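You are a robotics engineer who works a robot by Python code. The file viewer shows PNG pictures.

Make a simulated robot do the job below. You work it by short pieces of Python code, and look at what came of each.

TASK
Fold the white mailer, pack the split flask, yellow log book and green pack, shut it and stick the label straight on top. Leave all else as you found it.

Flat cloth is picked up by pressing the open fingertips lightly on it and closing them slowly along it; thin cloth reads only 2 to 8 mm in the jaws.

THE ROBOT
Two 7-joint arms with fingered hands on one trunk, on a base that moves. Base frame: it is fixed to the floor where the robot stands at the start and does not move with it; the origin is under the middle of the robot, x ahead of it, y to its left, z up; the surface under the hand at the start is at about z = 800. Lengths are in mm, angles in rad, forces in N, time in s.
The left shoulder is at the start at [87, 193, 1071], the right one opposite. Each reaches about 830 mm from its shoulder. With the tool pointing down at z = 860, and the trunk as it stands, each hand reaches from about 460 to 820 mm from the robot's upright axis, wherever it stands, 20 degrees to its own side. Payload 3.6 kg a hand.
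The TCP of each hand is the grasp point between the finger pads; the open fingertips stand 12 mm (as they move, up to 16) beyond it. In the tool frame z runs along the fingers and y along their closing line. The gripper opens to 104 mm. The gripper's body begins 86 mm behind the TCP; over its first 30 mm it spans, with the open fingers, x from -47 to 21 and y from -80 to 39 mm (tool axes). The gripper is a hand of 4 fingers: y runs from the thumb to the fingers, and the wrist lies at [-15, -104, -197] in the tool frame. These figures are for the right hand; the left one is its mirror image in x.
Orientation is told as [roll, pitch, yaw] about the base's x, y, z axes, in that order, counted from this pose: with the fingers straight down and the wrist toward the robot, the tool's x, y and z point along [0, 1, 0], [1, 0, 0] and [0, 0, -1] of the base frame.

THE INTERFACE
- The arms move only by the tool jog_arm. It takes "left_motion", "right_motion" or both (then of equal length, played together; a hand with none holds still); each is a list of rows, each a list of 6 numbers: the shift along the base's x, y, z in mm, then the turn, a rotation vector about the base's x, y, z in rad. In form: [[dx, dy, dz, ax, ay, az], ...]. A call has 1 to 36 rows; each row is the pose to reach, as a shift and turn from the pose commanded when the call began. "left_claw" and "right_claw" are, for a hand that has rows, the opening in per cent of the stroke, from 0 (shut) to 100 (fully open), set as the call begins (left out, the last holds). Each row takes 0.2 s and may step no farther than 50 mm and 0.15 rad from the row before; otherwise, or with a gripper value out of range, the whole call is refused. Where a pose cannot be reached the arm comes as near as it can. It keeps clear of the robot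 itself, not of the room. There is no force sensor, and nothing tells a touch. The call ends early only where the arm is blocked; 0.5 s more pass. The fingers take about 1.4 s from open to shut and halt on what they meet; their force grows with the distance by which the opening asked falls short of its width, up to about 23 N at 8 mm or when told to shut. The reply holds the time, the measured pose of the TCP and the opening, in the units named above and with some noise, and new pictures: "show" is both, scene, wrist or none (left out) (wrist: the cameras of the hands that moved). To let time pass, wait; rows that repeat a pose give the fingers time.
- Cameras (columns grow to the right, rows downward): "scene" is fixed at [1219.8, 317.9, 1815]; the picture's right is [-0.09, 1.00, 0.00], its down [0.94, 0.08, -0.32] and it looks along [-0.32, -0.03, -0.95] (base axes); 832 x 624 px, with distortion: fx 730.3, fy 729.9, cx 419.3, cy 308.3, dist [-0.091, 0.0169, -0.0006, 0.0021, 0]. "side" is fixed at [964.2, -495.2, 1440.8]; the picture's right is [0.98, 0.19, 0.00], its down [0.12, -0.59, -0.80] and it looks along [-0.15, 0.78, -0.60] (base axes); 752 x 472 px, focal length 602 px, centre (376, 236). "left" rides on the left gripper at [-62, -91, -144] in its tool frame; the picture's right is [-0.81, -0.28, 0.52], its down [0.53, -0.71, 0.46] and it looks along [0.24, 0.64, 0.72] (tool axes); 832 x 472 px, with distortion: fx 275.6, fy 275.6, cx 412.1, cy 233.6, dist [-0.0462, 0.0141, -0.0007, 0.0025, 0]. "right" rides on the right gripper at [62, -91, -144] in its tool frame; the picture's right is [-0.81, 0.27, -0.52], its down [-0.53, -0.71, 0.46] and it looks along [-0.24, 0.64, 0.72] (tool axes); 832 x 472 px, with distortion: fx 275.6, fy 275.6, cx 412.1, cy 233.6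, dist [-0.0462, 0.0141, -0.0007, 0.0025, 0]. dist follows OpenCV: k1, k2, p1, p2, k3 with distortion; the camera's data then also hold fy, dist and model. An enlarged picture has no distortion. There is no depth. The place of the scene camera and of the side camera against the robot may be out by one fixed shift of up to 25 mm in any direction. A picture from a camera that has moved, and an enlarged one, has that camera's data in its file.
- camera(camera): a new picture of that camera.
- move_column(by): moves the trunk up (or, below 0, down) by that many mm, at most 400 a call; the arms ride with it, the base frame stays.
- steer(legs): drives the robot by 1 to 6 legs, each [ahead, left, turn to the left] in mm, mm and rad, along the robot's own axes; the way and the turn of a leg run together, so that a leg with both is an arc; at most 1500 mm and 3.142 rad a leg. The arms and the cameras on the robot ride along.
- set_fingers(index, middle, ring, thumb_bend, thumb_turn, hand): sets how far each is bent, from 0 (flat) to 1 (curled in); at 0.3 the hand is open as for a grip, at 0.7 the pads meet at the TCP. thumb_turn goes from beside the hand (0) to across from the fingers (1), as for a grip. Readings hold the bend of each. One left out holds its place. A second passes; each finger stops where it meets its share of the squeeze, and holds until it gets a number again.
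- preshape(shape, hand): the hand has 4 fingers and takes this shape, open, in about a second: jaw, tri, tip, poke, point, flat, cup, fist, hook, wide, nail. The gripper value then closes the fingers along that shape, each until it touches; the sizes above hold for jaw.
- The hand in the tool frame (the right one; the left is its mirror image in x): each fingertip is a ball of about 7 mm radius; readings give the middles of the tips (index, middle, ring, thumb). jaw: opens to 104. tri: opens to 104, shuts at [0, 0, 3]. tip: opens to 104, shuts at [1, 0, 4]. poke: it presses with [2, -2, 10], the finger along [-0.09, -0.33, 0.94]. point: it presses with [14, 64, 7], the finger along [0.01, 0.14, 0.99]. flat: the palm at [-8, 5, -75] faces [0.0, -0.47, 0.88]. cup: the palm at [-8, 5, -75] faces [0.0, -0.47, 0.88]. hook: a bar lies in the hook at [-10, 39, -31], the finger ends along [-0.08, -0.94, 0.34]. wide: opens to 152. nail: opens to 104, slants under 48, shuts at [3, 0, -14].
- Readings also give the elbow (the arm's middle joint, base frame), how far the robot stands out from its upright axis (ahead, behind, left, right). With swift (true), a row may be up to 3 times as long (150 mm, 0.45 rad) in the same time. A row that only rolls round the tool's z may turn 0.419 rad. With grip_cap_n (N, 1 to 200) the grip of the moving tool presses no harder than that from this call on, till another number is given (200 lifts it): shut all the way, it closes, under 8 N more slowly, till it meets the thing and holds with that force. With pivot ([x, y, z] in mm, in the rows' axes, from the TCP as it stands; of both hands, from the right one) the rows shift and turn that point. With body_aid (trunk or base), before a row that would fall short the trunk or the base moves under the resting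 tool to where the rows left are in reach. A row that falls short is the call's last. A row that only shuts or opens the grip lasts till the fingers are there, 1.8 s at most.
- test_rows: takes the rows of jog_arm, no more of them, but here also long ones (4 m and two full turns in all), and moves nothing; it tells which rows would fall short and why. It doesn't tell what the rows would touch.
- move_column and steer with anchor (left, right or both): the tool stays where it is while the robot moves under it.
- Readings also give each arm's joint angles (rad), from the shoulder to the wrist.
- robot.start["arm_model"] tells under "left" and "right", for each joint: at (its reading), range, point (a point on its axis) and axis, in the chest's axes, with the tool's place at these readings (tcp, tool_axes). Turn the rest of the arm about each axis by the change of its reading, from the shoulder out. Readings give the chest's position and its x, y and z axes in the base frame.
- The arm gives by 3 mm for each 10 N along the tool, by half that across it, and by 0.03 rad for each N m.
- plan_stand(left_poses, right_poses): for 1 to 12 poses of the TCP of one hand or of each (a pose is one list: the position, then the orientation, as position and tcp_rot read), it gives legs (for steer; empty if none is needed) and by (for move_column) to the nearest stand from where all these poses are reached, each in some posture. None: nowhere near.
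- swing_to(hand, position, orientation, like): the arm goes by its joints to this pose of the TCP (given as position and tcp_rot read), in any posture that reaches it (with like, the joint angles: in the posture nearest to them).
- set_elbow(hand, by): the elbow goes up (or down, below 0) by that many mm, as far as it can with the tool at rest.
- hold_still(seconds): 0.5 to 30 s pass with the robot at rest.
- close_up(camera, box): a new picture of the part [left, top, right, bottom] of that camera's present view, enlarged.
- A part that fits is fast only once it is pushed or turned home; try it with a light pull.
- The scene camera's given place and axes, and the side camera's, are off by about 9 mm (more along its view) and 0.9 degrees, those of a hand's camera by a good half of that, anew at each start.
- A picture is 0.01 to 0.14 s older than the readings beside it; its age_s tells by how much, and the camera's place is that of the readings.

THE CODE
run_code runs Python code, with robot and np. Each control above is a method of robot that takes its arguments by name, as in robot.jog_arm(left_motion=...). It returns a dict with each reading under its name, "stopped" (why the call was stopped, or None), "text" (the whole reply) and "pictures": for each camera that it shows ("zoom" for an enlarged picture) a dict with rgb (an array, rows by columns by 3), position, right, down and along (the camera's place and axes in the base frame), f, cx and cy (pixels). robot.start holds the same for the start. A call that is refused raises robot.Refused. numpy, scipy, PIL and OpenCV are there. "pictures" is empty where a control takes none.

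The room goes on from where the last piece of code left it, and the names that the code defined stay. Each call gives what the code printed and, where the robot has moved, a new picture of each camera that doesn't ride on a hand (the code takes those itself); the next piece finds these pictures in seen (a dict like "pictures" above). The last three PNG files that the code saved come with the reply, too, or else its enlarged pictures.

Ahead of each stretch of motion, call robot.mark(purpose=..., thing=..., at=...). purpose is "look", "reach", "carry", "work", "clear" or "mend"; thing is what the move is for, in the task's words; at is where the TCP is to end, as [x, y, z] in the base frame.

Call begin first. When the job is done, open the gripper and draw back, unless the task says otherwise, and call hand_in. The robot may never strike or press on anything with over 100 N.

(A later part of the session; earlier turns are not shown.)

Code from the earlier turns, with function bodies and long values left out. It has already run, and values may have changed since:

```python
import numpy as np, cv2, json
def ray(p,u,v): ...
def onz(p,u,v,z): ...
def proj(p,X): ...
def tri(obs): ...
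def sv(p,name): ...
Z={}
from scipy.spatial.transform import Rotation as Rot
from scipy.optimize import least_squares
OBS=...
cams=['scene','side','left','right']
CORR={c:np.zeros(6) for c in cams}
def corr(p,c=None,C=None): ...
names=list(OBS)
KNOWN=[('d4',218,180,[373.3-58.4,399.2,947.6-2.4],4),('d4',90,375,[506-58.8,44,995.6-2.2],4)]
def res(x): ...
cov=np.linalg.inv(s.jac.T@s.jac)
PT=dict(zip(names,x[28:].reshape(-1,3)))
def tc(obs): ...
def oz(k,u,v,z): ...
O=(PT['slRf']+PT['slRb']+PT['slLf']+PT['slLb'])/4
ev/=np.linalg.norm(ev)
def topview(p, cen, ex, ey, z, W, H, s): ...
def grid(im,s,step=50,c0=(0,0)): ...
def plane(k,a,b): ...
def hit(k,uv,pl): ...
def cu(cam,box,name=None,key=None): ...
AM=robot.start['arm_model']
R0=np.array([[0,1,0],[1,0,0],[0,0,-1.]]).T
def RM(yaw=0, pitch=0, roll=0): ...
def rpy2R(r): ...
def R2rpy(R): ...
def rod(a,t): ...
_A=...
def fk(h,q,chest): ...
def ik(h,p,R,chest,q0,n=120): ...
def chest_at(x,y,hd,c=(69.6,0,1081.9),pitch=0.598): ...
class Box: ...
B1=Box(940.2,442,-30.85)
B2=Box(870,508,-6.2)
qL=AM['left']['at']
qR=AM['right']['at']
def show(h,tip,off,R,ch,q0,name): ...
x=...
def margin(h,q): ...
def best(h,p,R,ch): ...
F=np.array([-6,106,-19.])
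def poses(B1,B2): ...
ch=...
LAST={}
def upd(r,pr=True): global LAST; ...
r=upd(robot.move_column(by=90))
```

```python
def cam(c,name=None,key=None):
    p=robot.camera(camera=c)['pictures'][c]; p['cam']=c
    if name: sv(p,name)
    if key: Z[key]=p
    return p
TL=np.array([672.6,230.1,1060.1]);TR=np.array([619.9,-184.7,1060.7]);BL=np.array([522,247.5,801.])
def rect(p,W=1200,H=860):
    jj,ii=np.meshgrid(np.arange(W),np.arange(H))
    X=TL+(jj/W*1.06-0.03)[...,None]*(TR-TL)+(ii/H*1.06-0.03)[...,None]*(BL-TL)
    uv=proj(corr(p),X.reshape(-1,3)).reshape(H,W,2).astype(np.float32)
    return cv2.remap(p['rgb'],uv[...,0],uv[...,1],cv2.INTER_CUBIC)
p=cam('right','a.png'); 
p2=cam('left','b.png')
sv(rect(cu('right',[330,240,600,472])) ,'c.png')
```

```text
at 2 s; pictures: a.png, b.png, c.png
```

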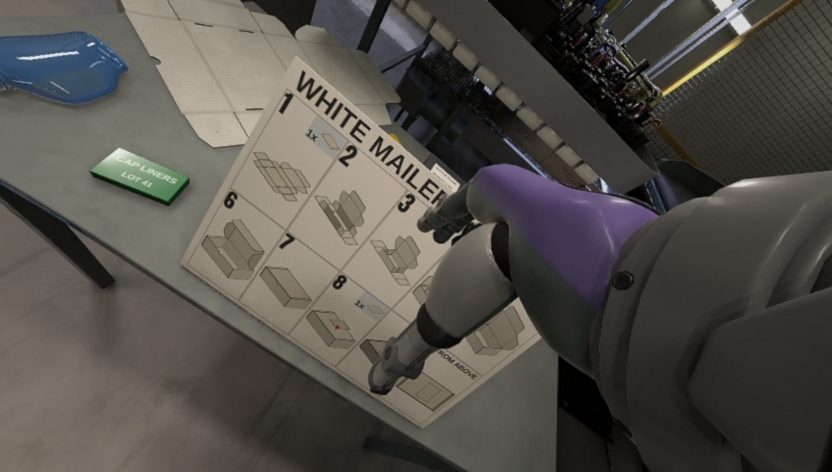

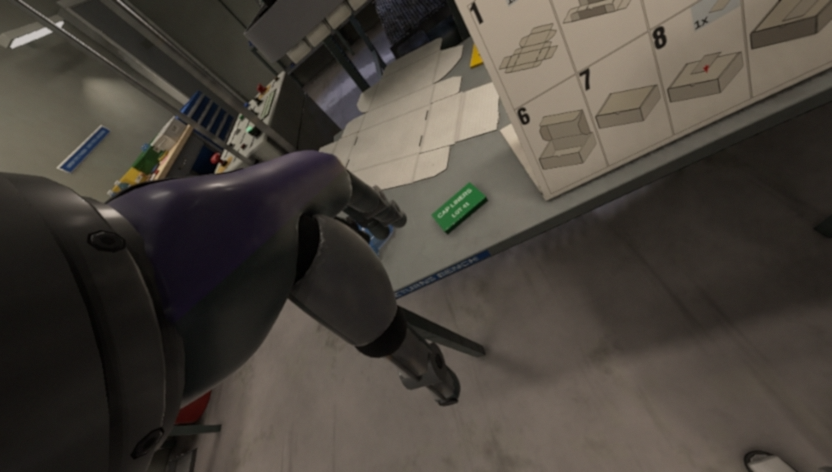

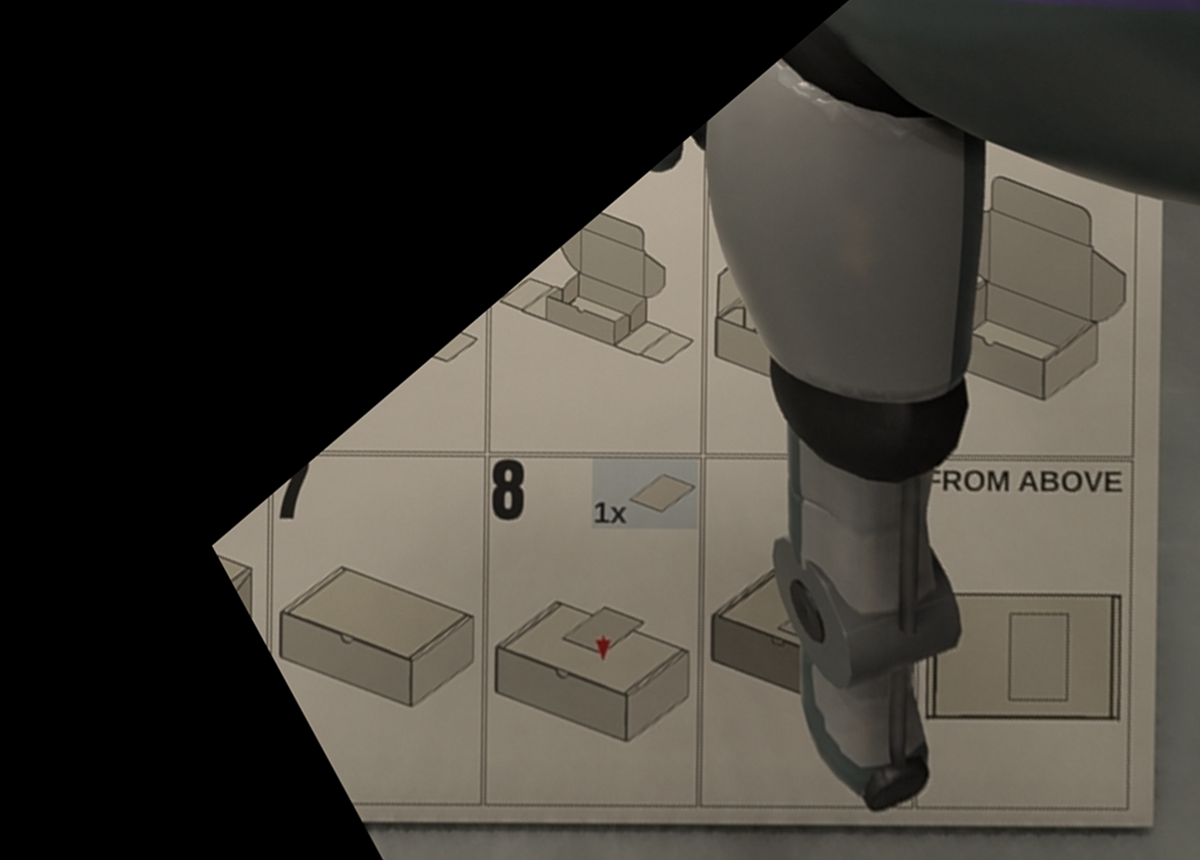

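```python
def leg(p0,p1):
    th=p1[2]-p0[2]; c,s=np.cos(p0[2]),np.sin(p0[2]); d=np.array([[c,s],[-s,c]])@(np.array(p1[:2])-np.array(p0[:2]))
    if abs(th)<1e-6: return [float(d[0]),float(d[1]),0.]
    V=np.array([[np.sin(th),-(1-np.cos(th))],[1-np.cos(th),np.sin(th)]])/th
    a=np.linalg.solve(V,d); return [float(a[0]),float(a[1]),float(th)]
p0=LAST['robot x, y, heading']; p1=[10,380,p0[2]]; p2=[305,740,np.radians(-15)]
legs=[leg(p0,p1),leg(p1,p2)]; print(legs)
robot.mark(purpose='reach',thing='white mailer',at=[803,650,1087])
r=upd(robot.steer(legs=legs)); print(r['robot x, y, heading'],r['stands out'],r['chest position'])
cam('left','a.png'); cam('right','b.png')
```

```text
[[11.931549702637215, 377.16590264987303, 0.0], [246.80008923531048, 396.2132695997782, -0.2647993877991494]]
t 9.1 stopped None
  left [758.3, 1028.8, 1038.2] [-0.1, 0.0, -14.4] w 103.7 q [0.38, 1.09, 0.82, 2.27, 1.3, -1.77, 0.33] el [489.9, 1179.4, 1029.0]
  right [798.9, 649.9, 1086.0] [-0.1, 0.0, -14.5] w 103.6 q [2.26, 0.28, -1.36, 1.82, -1.99, 1.74, -1.69] el [598.2, 396.7, 1218.0]
[298.7, 737.4, -0.251] [581.0, 261.0, 550.0, 310.0] [352.6, 721.1, 1165.9]
at 9 s; pictures: scene, side, a.png, b.png
```

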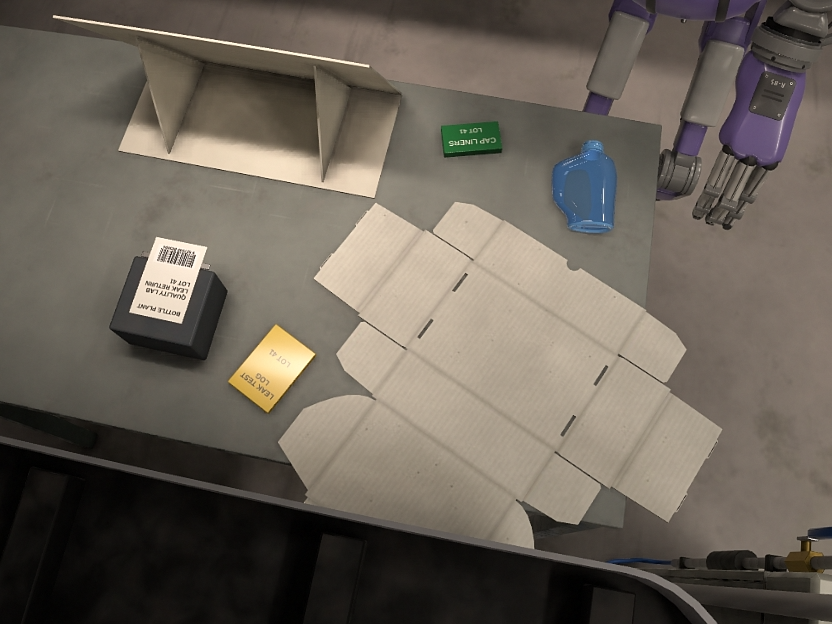

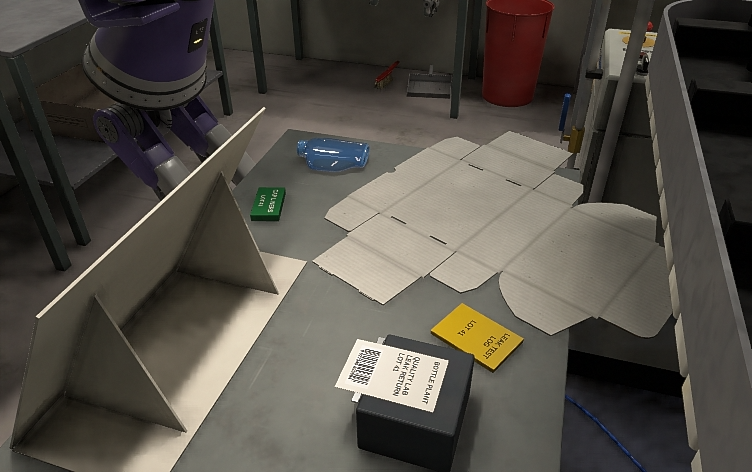

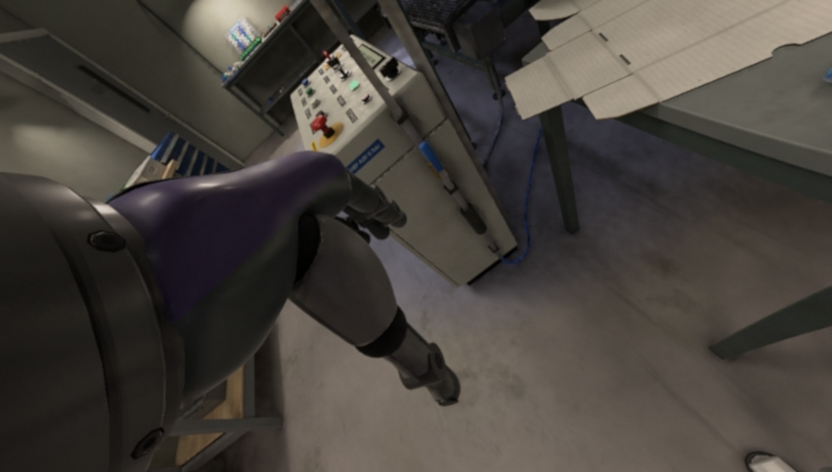

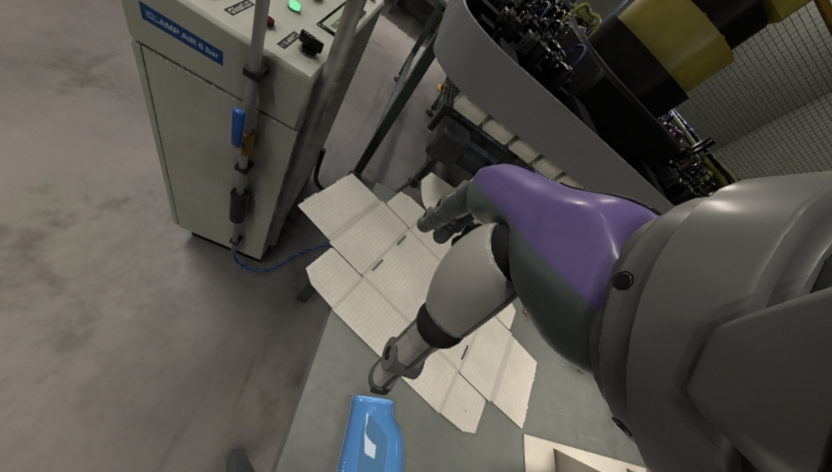

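```python
def pose(h,r=None):
    r=r or LAST; return np.array(r[h+'_position'],float),rpy2R(r[h+'_tcp_rot'])
def tips(h,r=None):
    r=r or LAST; p,R=pose(h,r); return p+np.array(r[h+'_fingertips'])@R.T
def mark_pts(p,X,col=(255,0,0),im=None,rad=3):
    im=p['rgb'].copy() if im is None else im
    for uv in proj(corr(p),X): 
        if np.all(np.abs(uv)<5000): cv2.circle(im,(int(round(uv[0])),int(round(uv[1]))),rad,col,1)
    return im
p=cu('scene',[660,60,820,240],key='s7'); sv(mark_pts(p,tips('right')),'a.png')
p=cu('left',[490,0,832,200],key='l4'); sv(mark_pts(p,list(PT.values())),'b.png')
p=cu('right',[280,160,560,450],key='r4'); sv(mark_pts(p,list(PT.values())+list(tips('right'))),'c.png')
```

```text
at 9 s; pictures: a.png, b.png, c.png
```

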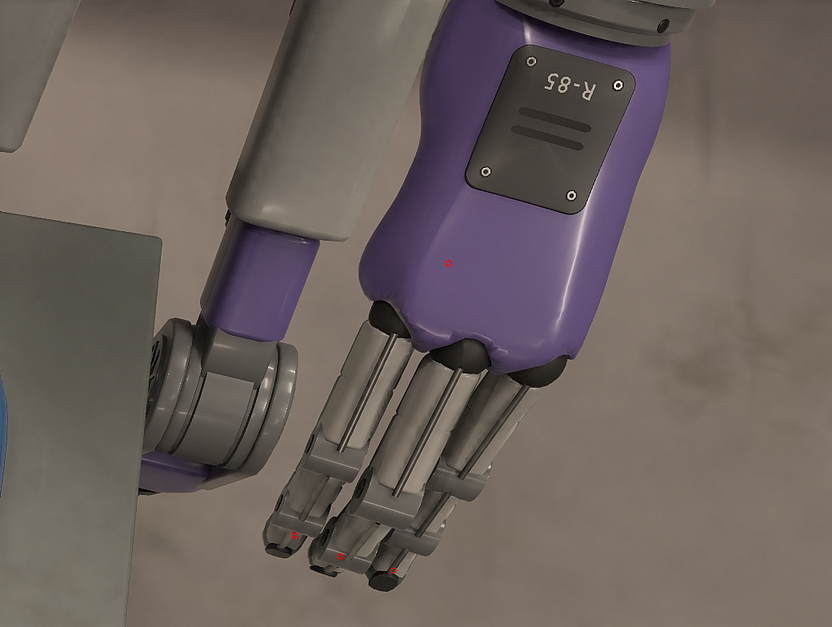

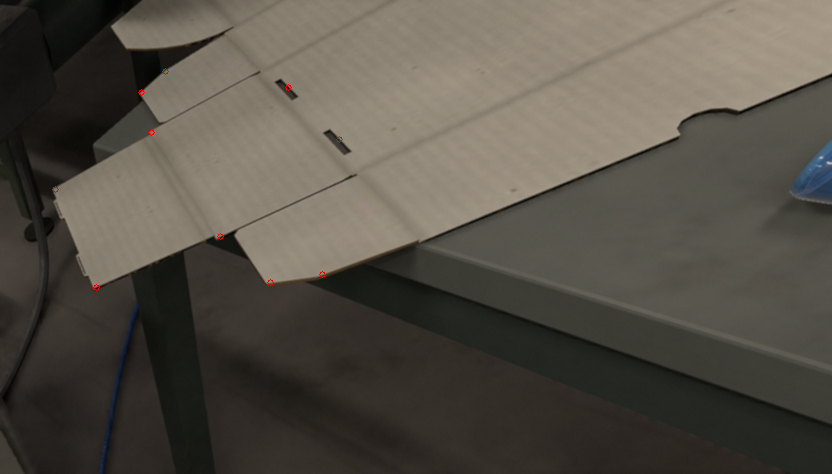

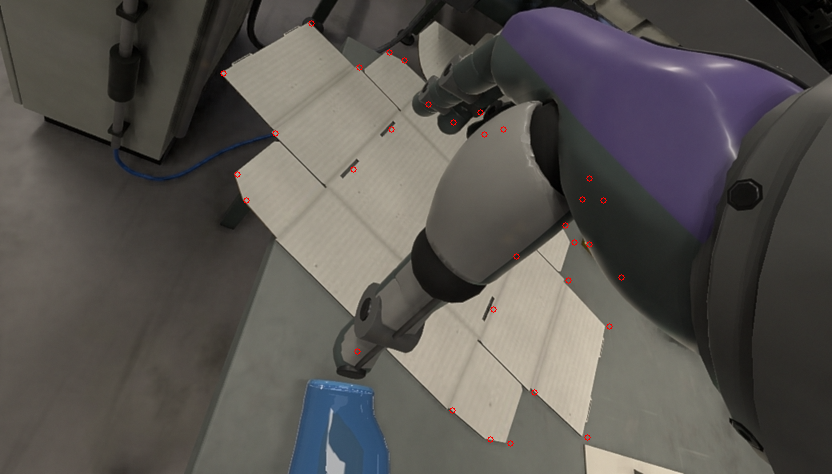

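```python
add={'l4':dict(inLf=(95,287),inLb=(54,190),eLf1=(269,283),eLf2=(322,275),owLf=(219,237),slLf=(337,142),slLb=(286,89),eLb1=(141,93)),
'r4':dict(inLf=(221,72),inLb=(309,21),eLf1=(234,174),eLf2=(243,199),owLf=(272,132),slLf=(350,168),slLb=(388,128),eLb1=(386,50),slRf=(489,308),inRf=(582,437),eRf1=(506,442),fwR=(449,409))}
for k,d in add.items():
    for n,uv in d.items(): OBS[n].append((k,*uv))
T=tips('right')
KNOWN+=[('s7',388,568,T[0],5),('s7',333,555,T[1],5),('s7',286,535,T[2],5),('r4',354,353,T[3],3),('r4',426,104,T[0],3)]
s=least_squares(res,x,x_scale='jac'); x=s.x; print(s.cost,'zb',x[27])
cov=np.linalg.inv(s.jac.T@s.jac); print('sd',np.sqrt(np.diag(cov)[27:31]))
for i,c in enumerate(cams): CORR[c]=x[6*i:6*i+6]; print(c,CORR[c][:3],np.degrees(CORR[c][3:]))
PT=dict(zip(names,x[28:].reshape(-1,3)))
O=(PT['slRf']+PT['slRb']+PT['slLf']+PT['slLb'])/4
ev=(PT['inLf']+PT['inLb']-PT['inRf']-PT['inRb']); print(O,np.degrees(np.arctan2(-ev[0],ev[1])),np.linalg.norm(ev)/4)
for k,u,v,P,_ in KNOWN: print(k,proj(corr(Z[k]),P),u,v)
print(tc([('s4',786,148),('d5',294,71)]),oz('s2',372,590,x[27]-3), oz('s2',426,20,x[27]-3))
```

```text
Traceback (most recent call last):
  File "code23", line 8, in <module>
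    s=least_squares(res,x,x_scale='jac'); x=s.x; print(s.cost,'zb',x[27])
  File "code10", line 58, in res
    C={c:x[6*i:6*i+6] for i,c in enumerate(cams)}; sh=x[24:27]; zb=x[27]; X=x[28:].reshape(-1,3); r=[]
                                                                   ~^^^^
IndexError: index 27 is out of bounds for axis 0 with size 3
at 9 s; pictures: none, as the robot has not moved
```

```python
s=least_squares(res,s.x,x_scale='jac'); xba=s.x; print(s.cost,'zb',xba[27])
cov=np.linalg.inv(s.jac.T@s.jac); print('sd',np.sqrt(np.diag(cov)[27:31]))
for i,c in enumerate(cams): CORR[c]=xba[6*i:6*i+6]; print(c,CORR[c][:3],np.degrees(CORR[c][3:]))
PT=dict(zip(names,xba[28:].reshape(-1,3)))
O=(PT['slRf']+PT['slRb']+PT['slLf']+PT['slLb'])/4
ev=(PT['inLf']+PT['inLb']-PT['inRf']-PT['inRb']); print(O,np.degrees(np.arctan2(-ev[0],ev[1])),np.linalg.norm(ev)/4)
for k,u,v,P,_ in KNOWN: print(k,proj(corr(Z[k]),P),u,v)
print(tc([('s4',786,148),('d5',294,71)]),oz('s2',372,590,xba[27]-3), oz('s2',426,20,xba[27]-3))
```

```text
33.58775847806964 zb 801.756313977765
sd [1.3 0.9 1.  1.3]
scene [  1.9  18.  -22.9] [-0.   0.1 -0.1]
side [  2.9  10.8 -24. ] [-0.1  0.2 -0.2]
left [-2.3 -0.9  5.8] [-0.3  0.1 -0.1]
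right [ 2.2 -0.9 -6.3] [ 0.5 -0.3 -0.1]
[941.1 444.  801.9] -30.772268635080984 296.56893095688406
d4 [[219.1 181. ]] 218 180
d4 [[ 91.4 370.7]] 90 375
s7 [[386.6 567.9]] 388 568
s7 [[333.9 554. ]] 333 555
s7 [[287.1 533.2]] 286 535
r4 [[353.8 351.1]] 354 353
r4 [[426.2 105.9]] 426 104
(array([546.2, 667. , 798.2]), [0.5000178160927801, 0.5000178160925868]) [1169.1  601.5  798.8] [843.  635.7 798.8]
at 9 s; pictures: none, as the robot has not moved
```

```python
from scipy.spatial.transform import Slerp
B1=Box(941.1,444,-30.8,801.8)
def chest(r=None):
    r=r or LAST; return (np.array(r['chest position'],float),np.array(r['chest axes'],float).T)
CMD={}
def sync(*hs):
    for h in hs or('left','right'): CMD[h]=pose(h)
sync()
def dense(start,wps,step,astep):
    # wps: list of (p,R) or (p,R,step); returns poses and a 'row time' for each
    P=[start[0]];Rs=[start[1]];T=[0.]
    for w in wps:
        st=w[2] if len(w)>2 else step
        d=np.linalg.norm(w[0]-P[-1]); a=Rot.from_matrix(w[1]@Rs[-1].T).magnitude()
        T.append(T[-1]+max(d/st,a/astep,1e-3)); P.append(np.array(w[0],float)); Rs.append(w[1])
    return np.array(P),Rs,np.array(T)
def sample(D,n):
    P,Rs,T=D; t=np.linspace(0,T[-1],n+1)[1:]; t[-1]=T[-1]
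    pp=np.stack([np.interp(t,T,P[:,i]) for i in range(3)],1); RR=Slerp(T,Rot.from_matrix(np.array(Rs)))(t).as_matrix()
    return list(zip(pp,RR))
def plan(left=None,right=None,step=35,astep=0.12,start=None):
    start=start or CMD
    D={h:dense(start[h],w,step,astep) for h,w in(('left',left),('right',right)) if w}
    n=max(1,int(np.ceil(max(d[2][-1] for d in D.values())-1e-6)))
    return {h:sample(d,n) for h,d in D.items()}
def rows_of(h,ps): return [[float(v) for v in np.r_[p-CMD[h][0],Rot.from_matrix(R@CMD[h][1].T).as_rotvec()]] for p,R in ps]
def play(PL,lc=None,rc=None,pr=True,**kw):
    n=len(next(iter(PL.values()))); k=int(np.ceil(n/36)); m=int(np.ceil(n/k))
    for i in range(0,n,m):
        a={h+'_motion':rows_of(h,ps[i:i+m]) for h,ps in PL.items()}
        if lc is not None and i==0: a['left_claw']=lc
        if rc is not None and i==0: a['right_claw']=rc
        r=robot.jog_arm(**a,**kw); upd(r,False)
        if r['stopped']:
            print('STOPPED',r['stopped']); print(r['text'][:600]); sync(*PL); break
        for h,ps in PL.items(): CMD[h]=ps[i:i+m][-1]
    if pr:
        print('t',r['time'],'rows',n)
        for h in PL:
            p,R=pose(h); print(' ',h,p,'err',p-CMD[h][0],np.degrees(Rot.from_matrix(R@CMD[h][1].T).as_rotvec()),'w',r[h+'_gripper_width'],'bend',r[h+'_bend'],'q',np.round(r[h+'_joint angles'],2).tolist(),'el',r[h+'_elbow'])
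    return r
def go(left=None,right=None,step=35,astep=0.12,lc=None,rc=None,**kw): return play(plan(left,right,step,astep),lc,rc,**kw)
def test(PL):
    a={}
    for h,ps in PL.items():
        k=int(np.ceil(len(ps)/36)); q=ps[::-1][::k][::-1]; a[h+'_motion']=rows_of(h,q)
    r=robot.test_rows(**a); print(r['text'][:900]); return r
def track(h,ps,q0=None,every=3):
    q=np.array(q0 if q0 is not None else LAST[h+'_joint angles']); ch=chest()
    for i,(p,R) in enumerate(ps):
        q,e,a,P=ik(h,p,R,ch,q)
        if i%every==0 or i==len(ps)-1: print(i,p,np.round(q,2).tolist(),'e %.1f'%e,'el',P[3],'wr',P[5],'ext %.0f'%np.linalg.norm(P[5]-P[1]))
    return q
ch=chest()
for p,R in[(B1.w(15,-40,110),RM(15)),(B1.w(15,-40,8),RM(15)),(Box(870,508,-6.2,801.8).w(15,-40,8),RM(39.6))]:
    q,e,a,P=ik('right',p,R,ch,[1.3,0.2,-0.3,1.1,0.8,-1.2,-0.7]); print(p,np.round(q,2).tolist(),e,P[3],np.linalg.norm(P[5]-P[1]))
```

```text
[933.5 402.  911.8] [1.5, 0.24, -0.3, 1.08, 0.64, -1.39, -0.33] 0.00015306849453901325 [ 566.4  398.1 1011.8] 544.145080455017
[933.5 402.  809.8] [1.38, 0.21, -0.29, 0.93, 0.62, -1.17, -0.44] 0.007252422543118641 [553.1 413.3 980.2] 562.236918450965
[880.6 466.6 809.8] [1.26, 0.24, -0.34, 1.19, 0.84, -1.36, -0.71] 0.017801142966882268 [526.2 409.5 951.8] 529.5963666338073
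at 9 s; pictures: none, as the robot has not moved
```

```python
p=B1.w(15,-40,140); R=RM(15)
robot.mark(purpose='reach',thing='white mailer',at=B1.w(15,-40,9).tolist())
try:
    r=upd(robot.swing_to(hand='right',position=p.tolist(),orientation=R2rpy(R).tolist(),like=[1.55,0.3,-0.35,1.1,0.7,-1.4,-0.33])); sync('right'); print(r['text'][:300])
except robot.Refused as e: print('refused',e)
```

```text
t 13.3 stopped None
  left [758.2, 1027.5, 1040.5] [-0.1, 0.0, -14.4] w 103.7 q [0.38, 1.09, 0.82, 2.27, 1.3, -1.77, 0.33] el [489.9, 1179.4, 1029.0]
  right [933.2, 401.0, 941.9] [0.1, -0.2, 15.1] w 103.8 q [1.56, 0.28, -0.36, 1.1, 0.7, -1.43, -0.28] el [571.6, 385.6, 1033.1]
time: 13.3
left_position: [758.2, 1027.5, 1040.5]
left_tcp_rot: [-0.001, 0.0, -0.252]
left_gripper_width: 103.7
left_shape: jaw
left_bend: [0.3, 0.3, 0.3, 0.3, 0.97]
left_fingertips: [[-6.6, 57.4, 2.9], [10.9, 58.7, 3.6], [29.1, 59.7, 0.4], [0.1, -58.4, 2.4]]
left_joint angles: [0.379, 1.093, 0.815,
at 13 s; pictures: scene, side
```

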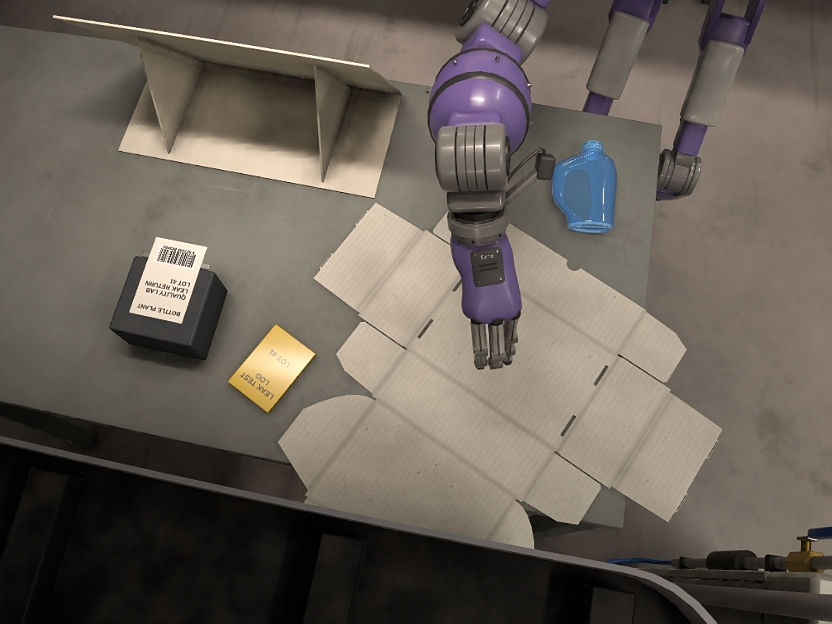

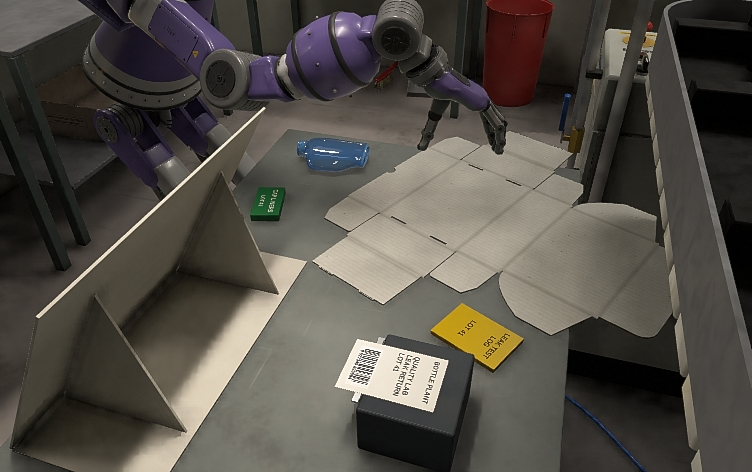

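```python
def toolview(p,h,x0=0,name='a.png',s=3.0,c=(-30,-90)):
    P,R=pose(h); W,H=1000,800
    jj,ii=np.meshgrid(np.arange(W),np.arange(H))
    X=P+x0*R[:,0]+((jj-W/2)/s+c[0])[...,None]*R[:,1]+((ii-H/2)/s+c[1])[...,None]*R[:,2]
    uv=proj(corr(p),X.reshape(-1,3)).reshape(H,W,2).astype(np.float32)
    im=cv2.remap(p['rgb'],uv[...,0],uv[...,1],cv2.INTER_CUBIC); ov=im.copy()
    for t in range(-300,301,20):
        j=int(W/2+(t-c[0])*s); i=int(H/2+(t-c[1])*s)
        cv2.line(ov,(j,0),(j,H),(255,0,0),1); cv2.line(ov,(0,i),(W,i),(255,0,0),1)
        for m in(im,ov): cv2.putText(m,str(t),(j+2,12),0,0.4,(255,255,0),1); cv2.putText(m,str(t),(2,i-2),0,0.4,(255,255,0),1)
    sv(cv2.addWeighted(im,0.75,ov,0.25,0),name)
p=cu('side',[360,10,540,170],'b.png'); toolview(p,'right',-10)
robot.mark(purpose='reach',thing='white mailer front wall',at=[790,700,790])
r=upd(robot.preshape(shape='flat',hand='left')); print(r['left_fingertips'],r['left_bend'])
cam('left','c.png')
```

```text
t 14.2 stopped None
  left [758.2, 1027.6, 1040.5] [-0.1, 0.0, -14.4] w 0.0 q [0.38, 1.09, 0.82, 2.27, 1.3, -1.77, 0.33] el [489.9, 1179.4, 1029.0]
  right [933.4, 400.7, 942.1] [0.0, -0.2, 15.0] w 103.8 q [1.56, 0.28, -0.36, 1.1, 0.7, -1.43, -0.28] el [571.6, 385.6, 1033.1]
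[[-12.1, 95.3, -22.9], [10.6, 102.6, -16.3], [31.1, 93.9, -19.6], [-46.7, 52.1, -45.1]] [0.0, 0.03, 0.03, 0.34, 0.2]
at 14 s; pictures: scene, side, b.png, a.png, c.png
```

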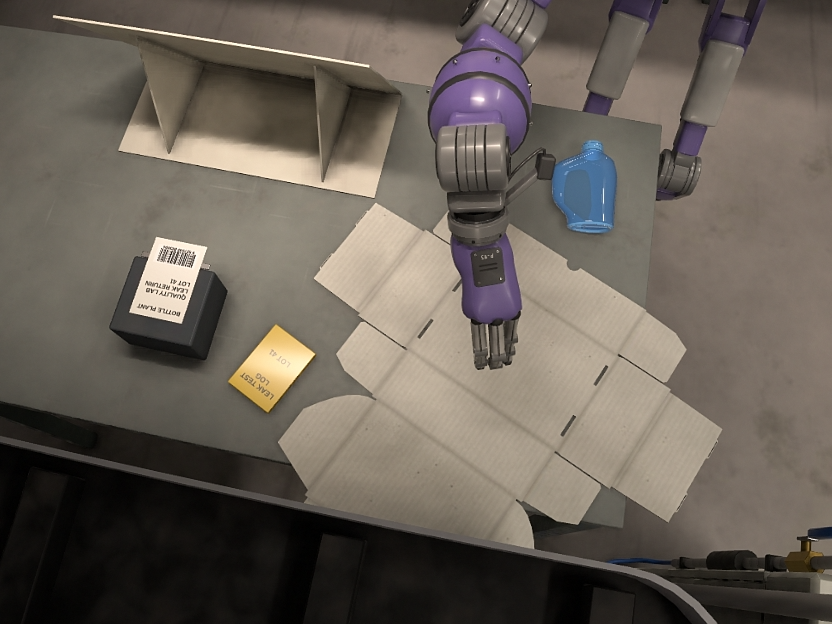

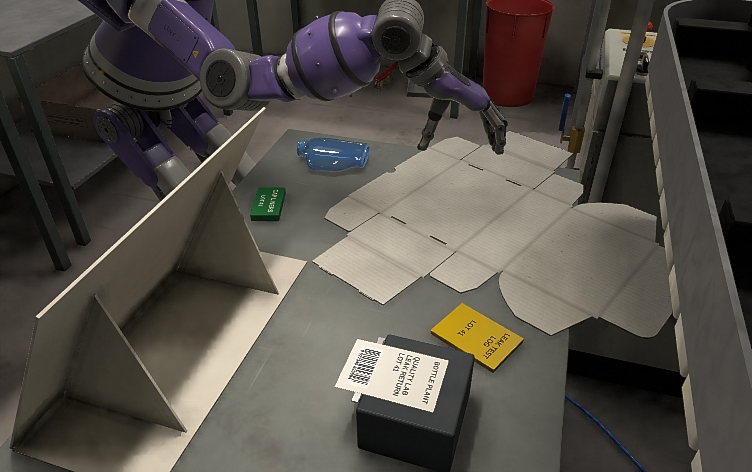

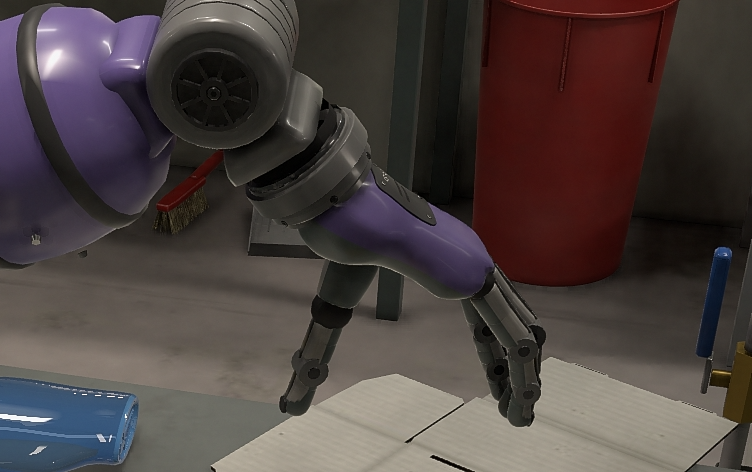

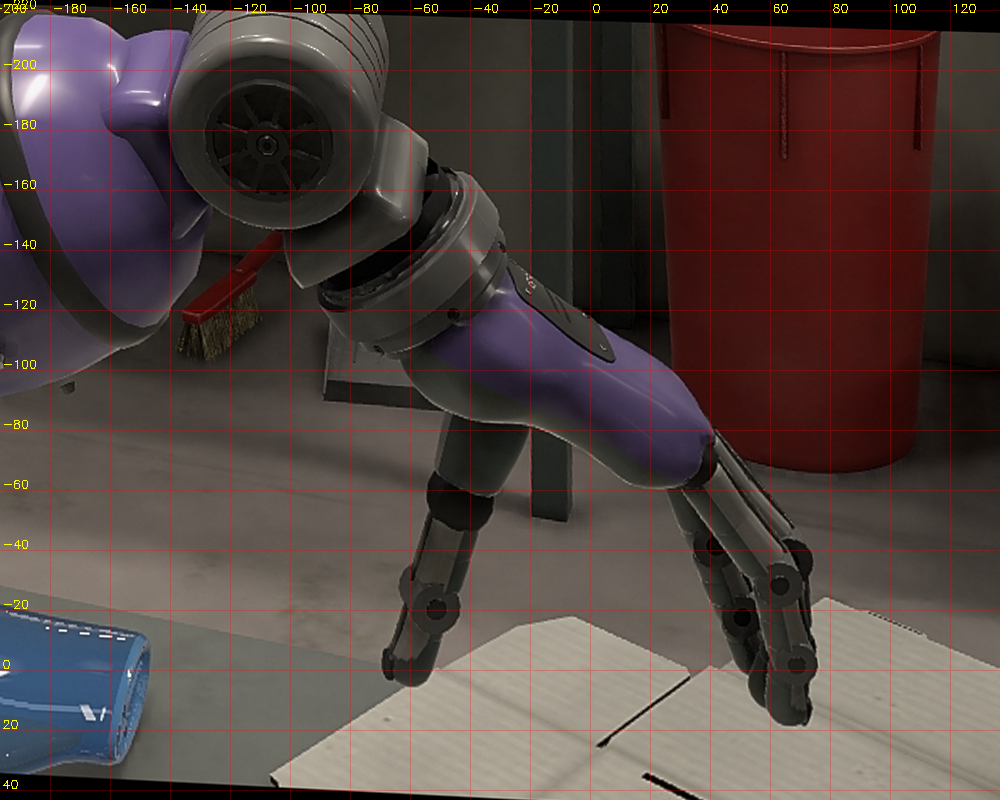

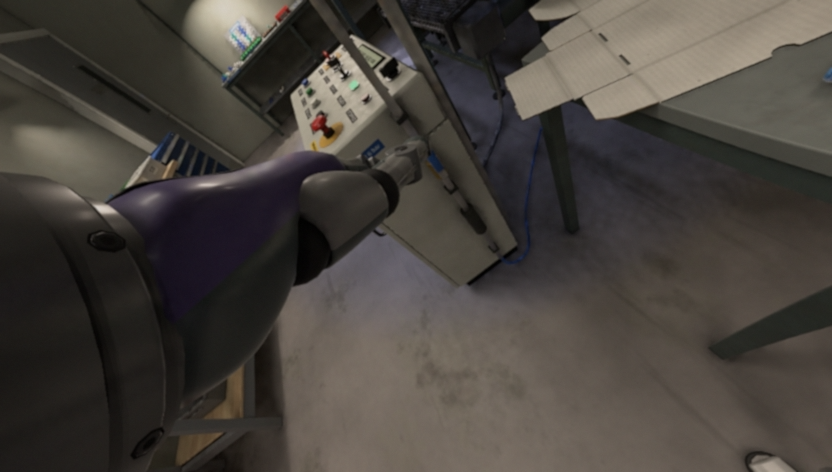

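```python
MCP=np.array([[11,29,-72],[-11,33,-71],[-31,28,-72.]]); LEN=np.array([[41,25,17],[44,26,18],[41,25,17.]])
def chain(a,b,r0,r1,name,out,n=None):
    n=n or max(2,int(np.linalg.norm(np.array(b)-a)/7)+1)
    for t in np.linspace(0,1,n): out.append((np.array(a)*(1-t)+np.array(b)*t,r0*(1-t)+r1*t,name))
def hand_spheres(h,ft):
    ft=np.array(ft,float).copy()
    if h=='left': ft[:,0]*=-1
    out=[]
    for i,nm in enumerate(['index','middle','ring']):
        d=ft[i,1:]-MCP[i,1:]; L=LEN[i]; bs=np.linspace(0,1.7,171)
        ends=np.array([L[0]+L[1]*np.exp(1j*b)+L[2]*np.exp(1.85j*b) for b in bs]); k=np.argmin(np.abs(np.abs(ends)-np.linalg.norm(d)))
        a=np.arctan2(d[1],d[0])-np.angle(ends[k]); j1=L[0]*np.exp(1j*a); j2=j1+L[1]*np.exp(1j*(a+bs[k]))
        xs=[MCP[i,0]+(ft[i,0]-MCP[i,0])*t for t in(0.5,0.8)]
        J1=np.r_[xs[0],MCP[i,1]+j1.real,MCP[i,2]+j1.imag]; J2=np.r_[xs[1],MCP[i,1]+j2.real,MCP[i,2]+j2.imag]
        chain(MCP[i],J1,9.5,8.5,nm+'1',out); chain(J1,J2,8.5,8,nm+'2',out); chain(J2,ft[i],8,7,nm+'3',out,3); out[-1]=(ft[i],7,nm+'_tip')
    b=np.array([3,-33,-88.]); d=ft[3]-b; n=np.linalg.norm(d); hgt=np.sqrt(max(0,95**2-n*n))/2*0.7
    side=np.array([0,-1.,0]) if ft[3,0]<25 else np.array([1.,0,0]); side=side-d*(side@d)/n/n; side/=np.linalg.norm(side)
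    k1=b+d*0.36+side*hgt; k2=b+d*0.7+side*hgt
    chain(b,k1,15,12,'thumb1',out); chain(k1,k2,10,9.5,'thumb2',out); chain(k2,ft[3],8.5,7.5,'thumb3',out,4); out[-1]=(ft[3],7.5,'thumb_tip')
    for xx in(-30,-11,8): chain([xx*0.8-2,-42,-106],[xx,22,-78],20,13,'palm',out,6)
    out+=[(np.array([-15,-60,-135.]),36,'flange'),(np.array([-15,-104,-197.]),44,'wrist'),(np.array([-15,-82,-166.]),38,'wrist'),(np.array([63,-94,-149.]),17,'camera'),(np.array([35,-85,-158.]),10,'camera')]
    C=np.array([o[0] for o in out]); 
    if h=='left': C[:,0]*=-1
    return C,np.array([o[1] for o in out],float),[o[2] for o in out]
def Rx_(a): return rod(np.array([1.,0,0]),np.radians(a))
def Ry_(a): return rod(np.array([0,1.,0]),np.radians(a))
def panels(A):
    # mid-plane frames in box axes: name -> (origin, e_out, e_along, polygon[(out,along)])
    g=lambda k:A.get(k,0.); P={}; ez=np.array([0,0,1.]); eu=np.array([1.,0,0]); ev=np.array([0,1.,0]); z0=-1.5*ez
    P['base']=(z0,eu,ev,[(-81,-126),(81,-126),(81,126),(-81,126)])
    def fold(out,nrm,a): a=np.radians(a); return out*np.cos(a)+nrm*np.sin(a), nrm*np.cos(a)-out*np.sin(a)
    for nm,sg in(('F',-1),('B',1)):
        o=z0+sg*81*eu; d,n=fold(sg*eu,ez,g(nm)); P[nm]=(o,d,ev,[(0,-122.5),(83,-122.5),(83,122.5),(0,122.5)])
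        for s,sv_ in(('L',1),('R',-1)):
            e,_=fold(sv_*ev,n,g('e'+nm+s)); P['e'+nm+s]=(o+sv_*122.5*ev,e,d,[(0,3),(74,3),(77,6),(77,65),(52,77.5),(0,81)])
        if nm=='B':
            o2=o+82.5*d; d2,n2=fold(d,n,g('lid')); P['lid']=(o2,d2,ev,[(0,-115),(159,-115),(159,115),(0,115)])
            d3,n3=fold(d2,n2,g('tuck')); P['tuck']=(o2+159*d2,d3,ev,[(0,-111),(55,-110),(70,-104),(77,-88),(77,88),(70,104),(55,110),(0,111)])
            for s,sv_ in(('L',1),('R',-1)):
                e,_=fold(sv_*ev,n2,g('d'+s)); P['d'+s]=(o2+sv_*114*ev,e,d2,[(0,2),(20,8),(40,24),(60,48),(75,71),(75,127),(0,153)])
    for s,sv_ in(('L',1),('R',-1)):
        o=z0+sv_*126*ev; d,n=fold(sv_*ev,ez,g('o'+s)); P['o'+s]=(o,d,eu,[(0,-82.5),(83,-82.5),(83,82.5),(0,82.5)])
        a=g('i'+s); d2,n2=fold(d,n,g('b'+s) if 'b'+s in A else a/2); o2=o+83*d; P['b'+s]=(o2,d2,eu,[(0,-79),(6.7,-79),(6.7,79),(0,79)])
        d3,n3=fold(d,n,a); P['i'+s]=(o2+6.7*d2,d3,eu,[(0,-79),(81,-75.5),(84,-58),(84,58),(81,75.5),(0,79)])
    return P
def poly_dist(X,pan):
    o,a,b,poly=pan; d=X-o; q=np.stack([d@a,d@b],1); hh=d@np.cross(a,b); V=np.array(poly,float); W=np.roll(V,-1,0); E=W-V
    t=np.clip(((q[:,None]-V)*E).sum(2)/(E*E).sum(1),0,1); de=np.linalg.norm(q[:,None]-V-t[...,None]*E,axis=2).min(1)
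    cr=E[:,0]*(q[:,None,1]-V[:,1])-E[:,1]*(q[:,None,0]-V[:,0]); ins=(cr>=0).all(1)|(cr<=0).all(1)
    return np.sqrt(np.where(ins,0,de)**2+hh**2)-1.5
ZT=798.8
TB=Box(546.2,667,-6.05,ZT)
def boxd(X,B,lo,hi):
    q=(X-B.o)@B.R; d=np.maximum(np.array(lo)-q,q-np.array(hi)); return np.linalg.norm(np.maximum(d,0),axis=1)+np.minimum(d.max(1),0)
def segd(X,a,b):
    a=np.array(a,float);b=np.array(b,float);t=np.clip((X-a)@(b-a)/((b-a)@(b-a)),0,1);return np.linalg.norm(X-a-t[:,None]*(b-a),axis=1)
ENV={'table':lambda X:boxd(X,TB,[0,-1300,-75],[627,0,0]),
 'flask':lambda X:boxd(X,Box(670,543,0,ZT),[-75,-48,0],[80,48,40]),
 'green':lambda X:boxd(X,Box(605,366,10,ZT),[-25,-45,0],[25,45,14]),
 'guide':lambda X:poly_dist(X,(BL+[1,2,0],(TL-BL)/np.linalg.norm(TL-BL),(TR-TL)/np.linalg.norm(TR-TL),[(0,0),(301,0),(301,420),(0,420)]))-2,
 'hood':lambda X:boxd(X,Box(1165,0,-6.1,1003),[0,-600,0],[300,620,130]),
 'disp':lambda X:boxd(X,Box(930,-40,-7,ZT),[-62,-64,0],[62,64,77]),
 'pipes':lambda X:boxd(X,Box(1150,680,-6,0),[0,0,0],[300,500,1800])}
def clear(h,pR,ft,B=None,A=None,lim=8,env=True,other=None):
    C,r,N=hand_spheres(h,ft); X=pR[0]+C@pR[1].T; out=[]
    D={}
    if B is not None:
        Xb=(X-B.o)@B.R
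        for k,pan in panels(A).items(): D[k]=poly_dist(Xb,pan)-r
    if env:
        for k,f in ENV.items(): D[k]=f(X)-r
    if other is not None:
        h2='left' if h=='right' else 'right'; C2,r2,N2=hand_spheres(h2,other[1]); X2=other[0][0]+C2@other[0][1].T
        dd=np.linalg.norm(X[:,None]-X2,axis=2)-r2; D['other']=dd.min(1)-r-20
    for k,d in D.items():
        i=d.argmin()
        if d[i]<lim:
            s='%s:%s %.0f'%(k,N[i],d[i]+(20 if k=='other' else 0))
            nt=[j for j in range(len(N)) if not N[j].endswith(('_tip','3'))]; j=nt[d[nt].argmin()]
            if j!=i and d[j]<3: s+=' (%s %.0f)'%(N[j],d[j])
            out.append(s)
    return '; '.join(out)
def draw(p,B,A,im=None,col=(255,0,0),only=None):
    im=p['rgb'].copy() if im is None else im
    for k,(o,a,b,poly) in panels(A).items():
        if only and k not in only: continue
        X=np.array([B.w(*(o+a*s+b*t)) for s,t in poly]); q=corr(p)
        if ((X-q['position'])@q['along']).min()<20: continue
        cv2.polylines(im,[np.round(proj(q,X)*8).astype(np.int32)],True,col,1,cv2.LINE_AA,3)
    return im
def drawhand(p,h,im=None,col=(0,255,0)):
    im=p['rgb'].copy() if im is None else im
    C,r,N=hand_spheres(h,LAST[h+'_fingertips']); P,R=pose(h); X=P+C@R.T; q=corr(p)
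    for uv,rr,z in zip(proj(q,X),r,(X-q['position'])@q['along']): cv2.circle(im,(int(uv[0]),int(uv[1])),int(rr*q['f']/z),col,1)
    return im
p=cu('side',[360,10,540,170]); sv(drawhand(p,'right'),'a.png')
p=cu('scene',[380,90,620,390]); sv(draw(p,B1,{},drawhand(p,'right')),'b.png')
p=cam('right'); sv(draw(p,B1,{}),'c.png')
```

```text
at 14 s; pictures: a.png, b.png, c.png
```

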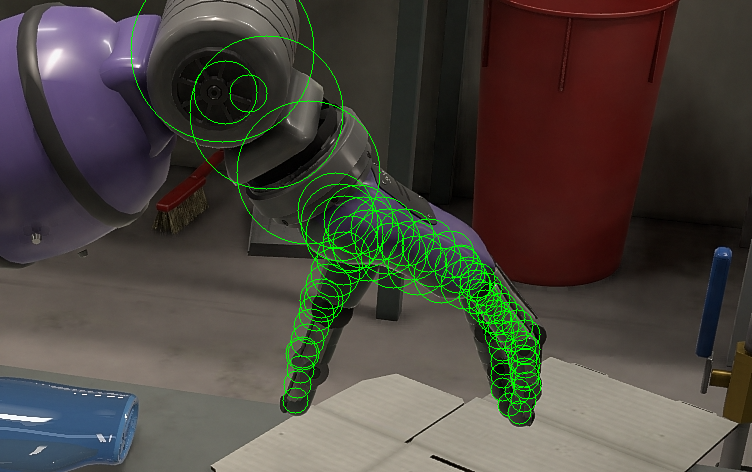

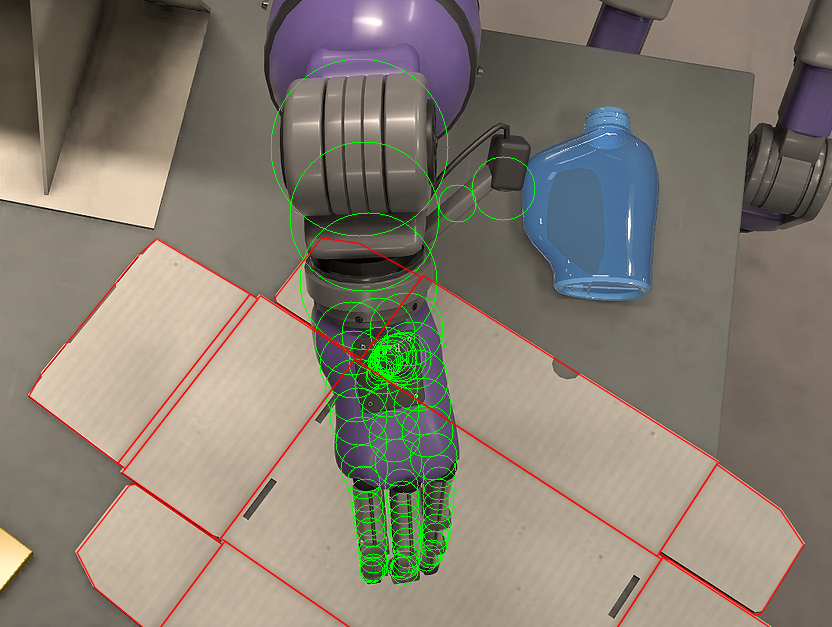

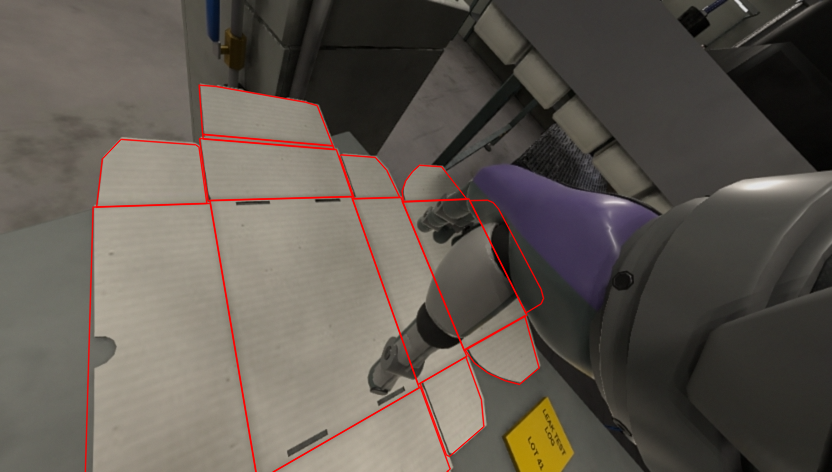

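```python
_hs=hand_spheres
def hand_spheres(h,ft):
    C,r,N=_hs(h,ft); sg=1 if h=='right' else -1
    return np.vstack([C,[[68*sg,-108,-162]]]),np.r_[r,18],N+['camera']
FT={'flatL':np.array([[-12.1,96,-24],[10.6,104,-18],[31.1,95,-21],[-46.7,52.1,-45.1]]),'jawR':np.array(LAST['right_fingertips'])}
def at(B,tip,off,yaw,pitch,roll=0):
    R=RM(B.hd+yaw,pitch,roll); return (B.w(*tip)-R@np.array(off,float),R)
def touch(h,ft,B,A,names,pR,nrm,gap=0):
    # shift the pose along nrm (box axes, pointing away from the panel) till the hand just touches
    C,r,N=hand_spheres(h,ft); P=panels(A); n=B.R@nrm
    for t in np.arange(40,-40,-0.25):
        Xb=(pR[0]+n*t+C@pR[1].T-B.o)@B.R
        if min((poly_dist(Xb,P[k])-r).min() for k in names)<=gap: return (pR[0]+n*t,pR[1])
    return pR
def front_pose(B,th,gap=0,v=None,rad=None):
    I=lambda xs,ys:np.interp(th,xs,ys)
    t=np.radians(th); d=np.array([-np.cos(t),0,np.sin(t)]); n=np.array([-np.sin(t),0,-np.cos(t)])
    r=rad or I([0,40,110],[71,66,64]); v=v if v is not None else I([0,18,50,110],[147,145,85,62])
    tip=np.array([-81,v,-1.5])+d*r+n*8.5
    pR=at(B,tip,FT['flatL'][0],I([0,20,60],[-29,-27,-8]),I([0,15,60,110],[28,24,4,-8]),I([0,20,60],[-12,-12,0]))
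    return touch('left',FT['flatL'],B,{'F':th},['F','eFL'],pR,n,gap)
holdR=(B1.w(15,-40,8),RM(15))
FP=[]
for th in [0,5,10,15,20,27,35,42,50,60,70,80,90,100,110]:
    pR=front_pose(B1,th); FP.append((th,pR))
    print(th,B1.b(pR[0]+pR[1]@FT['flatL'][0]),clear('left',pR,FT['flatL'],B1,{'F':th},lim=10,other=(holdR,FT['jawR'])),'| R',clear('right',holdR,FT['jawR'],B1,{'F':th},lim=15))
p0,Rr=FP[0][1]; fw=Rr@np.array([0,0.81,0.59]); fw[2]=0
pre=[(p0-fw*70+[0,0,45],Rr),(p0-fw*52+[0,0,-6],Rr,25),(p0+[0,0,-6],Rr,20)]
PL=plan(left=pre,right=[(B1.w(15,-40,30),RM(15)),(holdR[0],holdR[1],8)])
for w in PL['left'][-8:]: print(clear('left',w,FT['flatL'],B1,{},lim=15))
track('left',PL['left']+[w for _,w in FP]); test(PL)
```

```text
0 [-152.   147.   -14.2] eFL:index2 -0; table:index_tip 10 | R base:middle_tip -3; B:ring_tip 2; table:middle_tip 0
5 [-152.2  146.4   -7.3] eFL:index2 -0; table:index_tip 10 | R base:middle_tip -3; B:ring_tip 2; table:middle_tip 0
10 [-151.7  145.9   -0.7] eFL:index2 -0; table:index_tip 9 | R base:middle_tip -3; B:ring_tip 2; table:middle_tip 0
15 [-150.6  145.3    6. ] eFL:index2 -0 | R base:middle_tip -3; B:ring_tip 2; table:middle_tip 0
20 [-149.   141.2   12.1] eFL:index2 -0 | R base:middle_tip -3; B:ring_tip 2; table:middle_tip 0
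27 [-145.8  128.1   20.3] F:index_tip 3; eFL:middle_tip -0 (index2 -0); table:middle_tip 10 | R base:middle_tip -3; B:ring_tip 2; table:middle_tip 0
35 [-142.6  113.1   26.7] F:index2 3; eFL:middle_tip -0 (middle2 2) | R base:middle_tip -3; B:ring_tip 2; table:middle_tip 0
42 [-139.2  100.    32.4] F:middle_tip -0; eFL:middle_tip 1 | R base:middle_tip -3; B:ring_tip 2; table:middle_tip 0
50 [-134.7   85.    39.2] F:middle_tip -0; eFL:ring_tip 3 | R base:middle_tip -3; B:ring_tip 2; table:middle_tip 0
60 [-127.1   81.2   47.4] F:middle_tip -0; eFL:ring_tip 4 | R base:middle_tip -3; B:ring_tip 2; table:middle_tip 0
70 [-119.3   77.3   53.9] F:middle_tip -0; eFL:ring_tip 5 | R base:middle_tip -3; B:ring_tip 2; table:middle_tip 0
80 [-110.2   73.5   59.2] F:middle_tip -0; eFL:ring_tip 7 | R base:middle_tip -3; B:ring_tip 2; table:middle_tip 0
90 [-100.    69.7   63.1] F:middle_tip -0; eFL:ring_tip 9 | R base:middle_tip -3; B:ring_tip 2; table:middle_tip 0
100 [-89.3  65.8  65.2] F:middle_tip -0 | R base:middle_tip -3; B:ring_tip 2; table:middle_tip 0
110 [-78.1  62.   65.6] F:middle_tip -0 | R base:middle_tip -3; B:ring_tip 2; table:middle_tip 0






eFL:index_tip 12
eFL:index2 5; table:index_tip 10
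0 [ 763.3 1005.7 1013.7] [0.42, 0.98, 0.74, 2.31, 1.25, -1.74, 0.27] e 0.0 el [ 491.9 1161.3  996.6] wr [ 664.3 1061.  1206.5] ext 298
3 [778.3 936.4 940.1] [0.49, 0.61, 0.55, 2.31, 1.08, -1.65, -0.02] e 0.0 el [ 484.1 1083.   909.2] wr [ 680.8 1034.2 1116. ] ext 297
6 [793.3 867.1 866.5] [0.5, 0.3, 0.45, 2.16, 1.01, -1.53, -0.41] e 0.0 el [465.1 996.5 861.3] wr [ 706.6 1003.8 1020.8] ext 335
9 [808.3 797.8 792.9] [0.53, 0.13, 0.37, 1.87, 1.08, -1.39, -0.82] e 0.0 el [462.3 941.8 848.7] wr [741.1 967.5 922.1] ext 405
12 [821.2 758.5 722.2] [0.59, 0.06, 0.32, 1.55, 1.13, -1.28, -1.12] e 0.0 el [474.8 916.7 848.5] wr [763.4 938.7 841.4] ext 469
15 [847.2 710.6 714.2] [0.69, 0.01, 0.25, 1.42, 1.06, -1.19, -1.13] e 0.0 el [500.6 891.8 854.3] wr [789.3 890.8 833.4] ext 493
18 [844.8 711.8 737.2] [0.68, 0.02, 0.23, 1.54, 0.99, -1.24, -0.99] e 0.0 el [499.3 893.4 853.9] wr [788.5 886.7 864.7] ext 472
21 [835.3 698.1 767.3] [0.67, -0.0, 0.13, 1.73, 0.76, -1.29, -0.73] e 0.0 el [494.  886.3 852.8] wr [774.6 853.9 915.9] ext 433
24 [809.6 656.3 802.6] [0.67, -0.08, -0.12, 1.96, 0.26, -1.4, -0.32] e 0.0 el [486.5 855.3 854.2] wr [730.5 765.1 981.3] ext 384
27 [816.6 633.4 838.3] [0.86, -0.12, -0.25, 1.89, 0.07, -1.63, -0.13] e 0.0 el [536.6 826.6 876.5] wr [ 746.7  708.8 1037. ] ext 400
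30 [836.6 608.4 857. ] [1.07, -0.14, -0.29, 1.67, 0.08, -1.74, -0.06] e 0.0 el [585.2 804.3 910.3] wr [ 786.8  667.7 1066.8] ext 446
every row is in reach
left fingertips at the last pose, as now bent (base frame): [[886.0, 648.0, 781.0], [910.0, 650.0, 774.0], [923.0, 668.0, 770.0], [832.0, 672.0, 788.0]]
right fingertips at the last pose, as now bent (base frame): [[988.0, 424.0, 807.0], [994.0, 408.0, 806.0], [999.0, 391.0, 810.0], [877.0, 388.0, 808.0]]
at 14 s; pictures: scene, side
```

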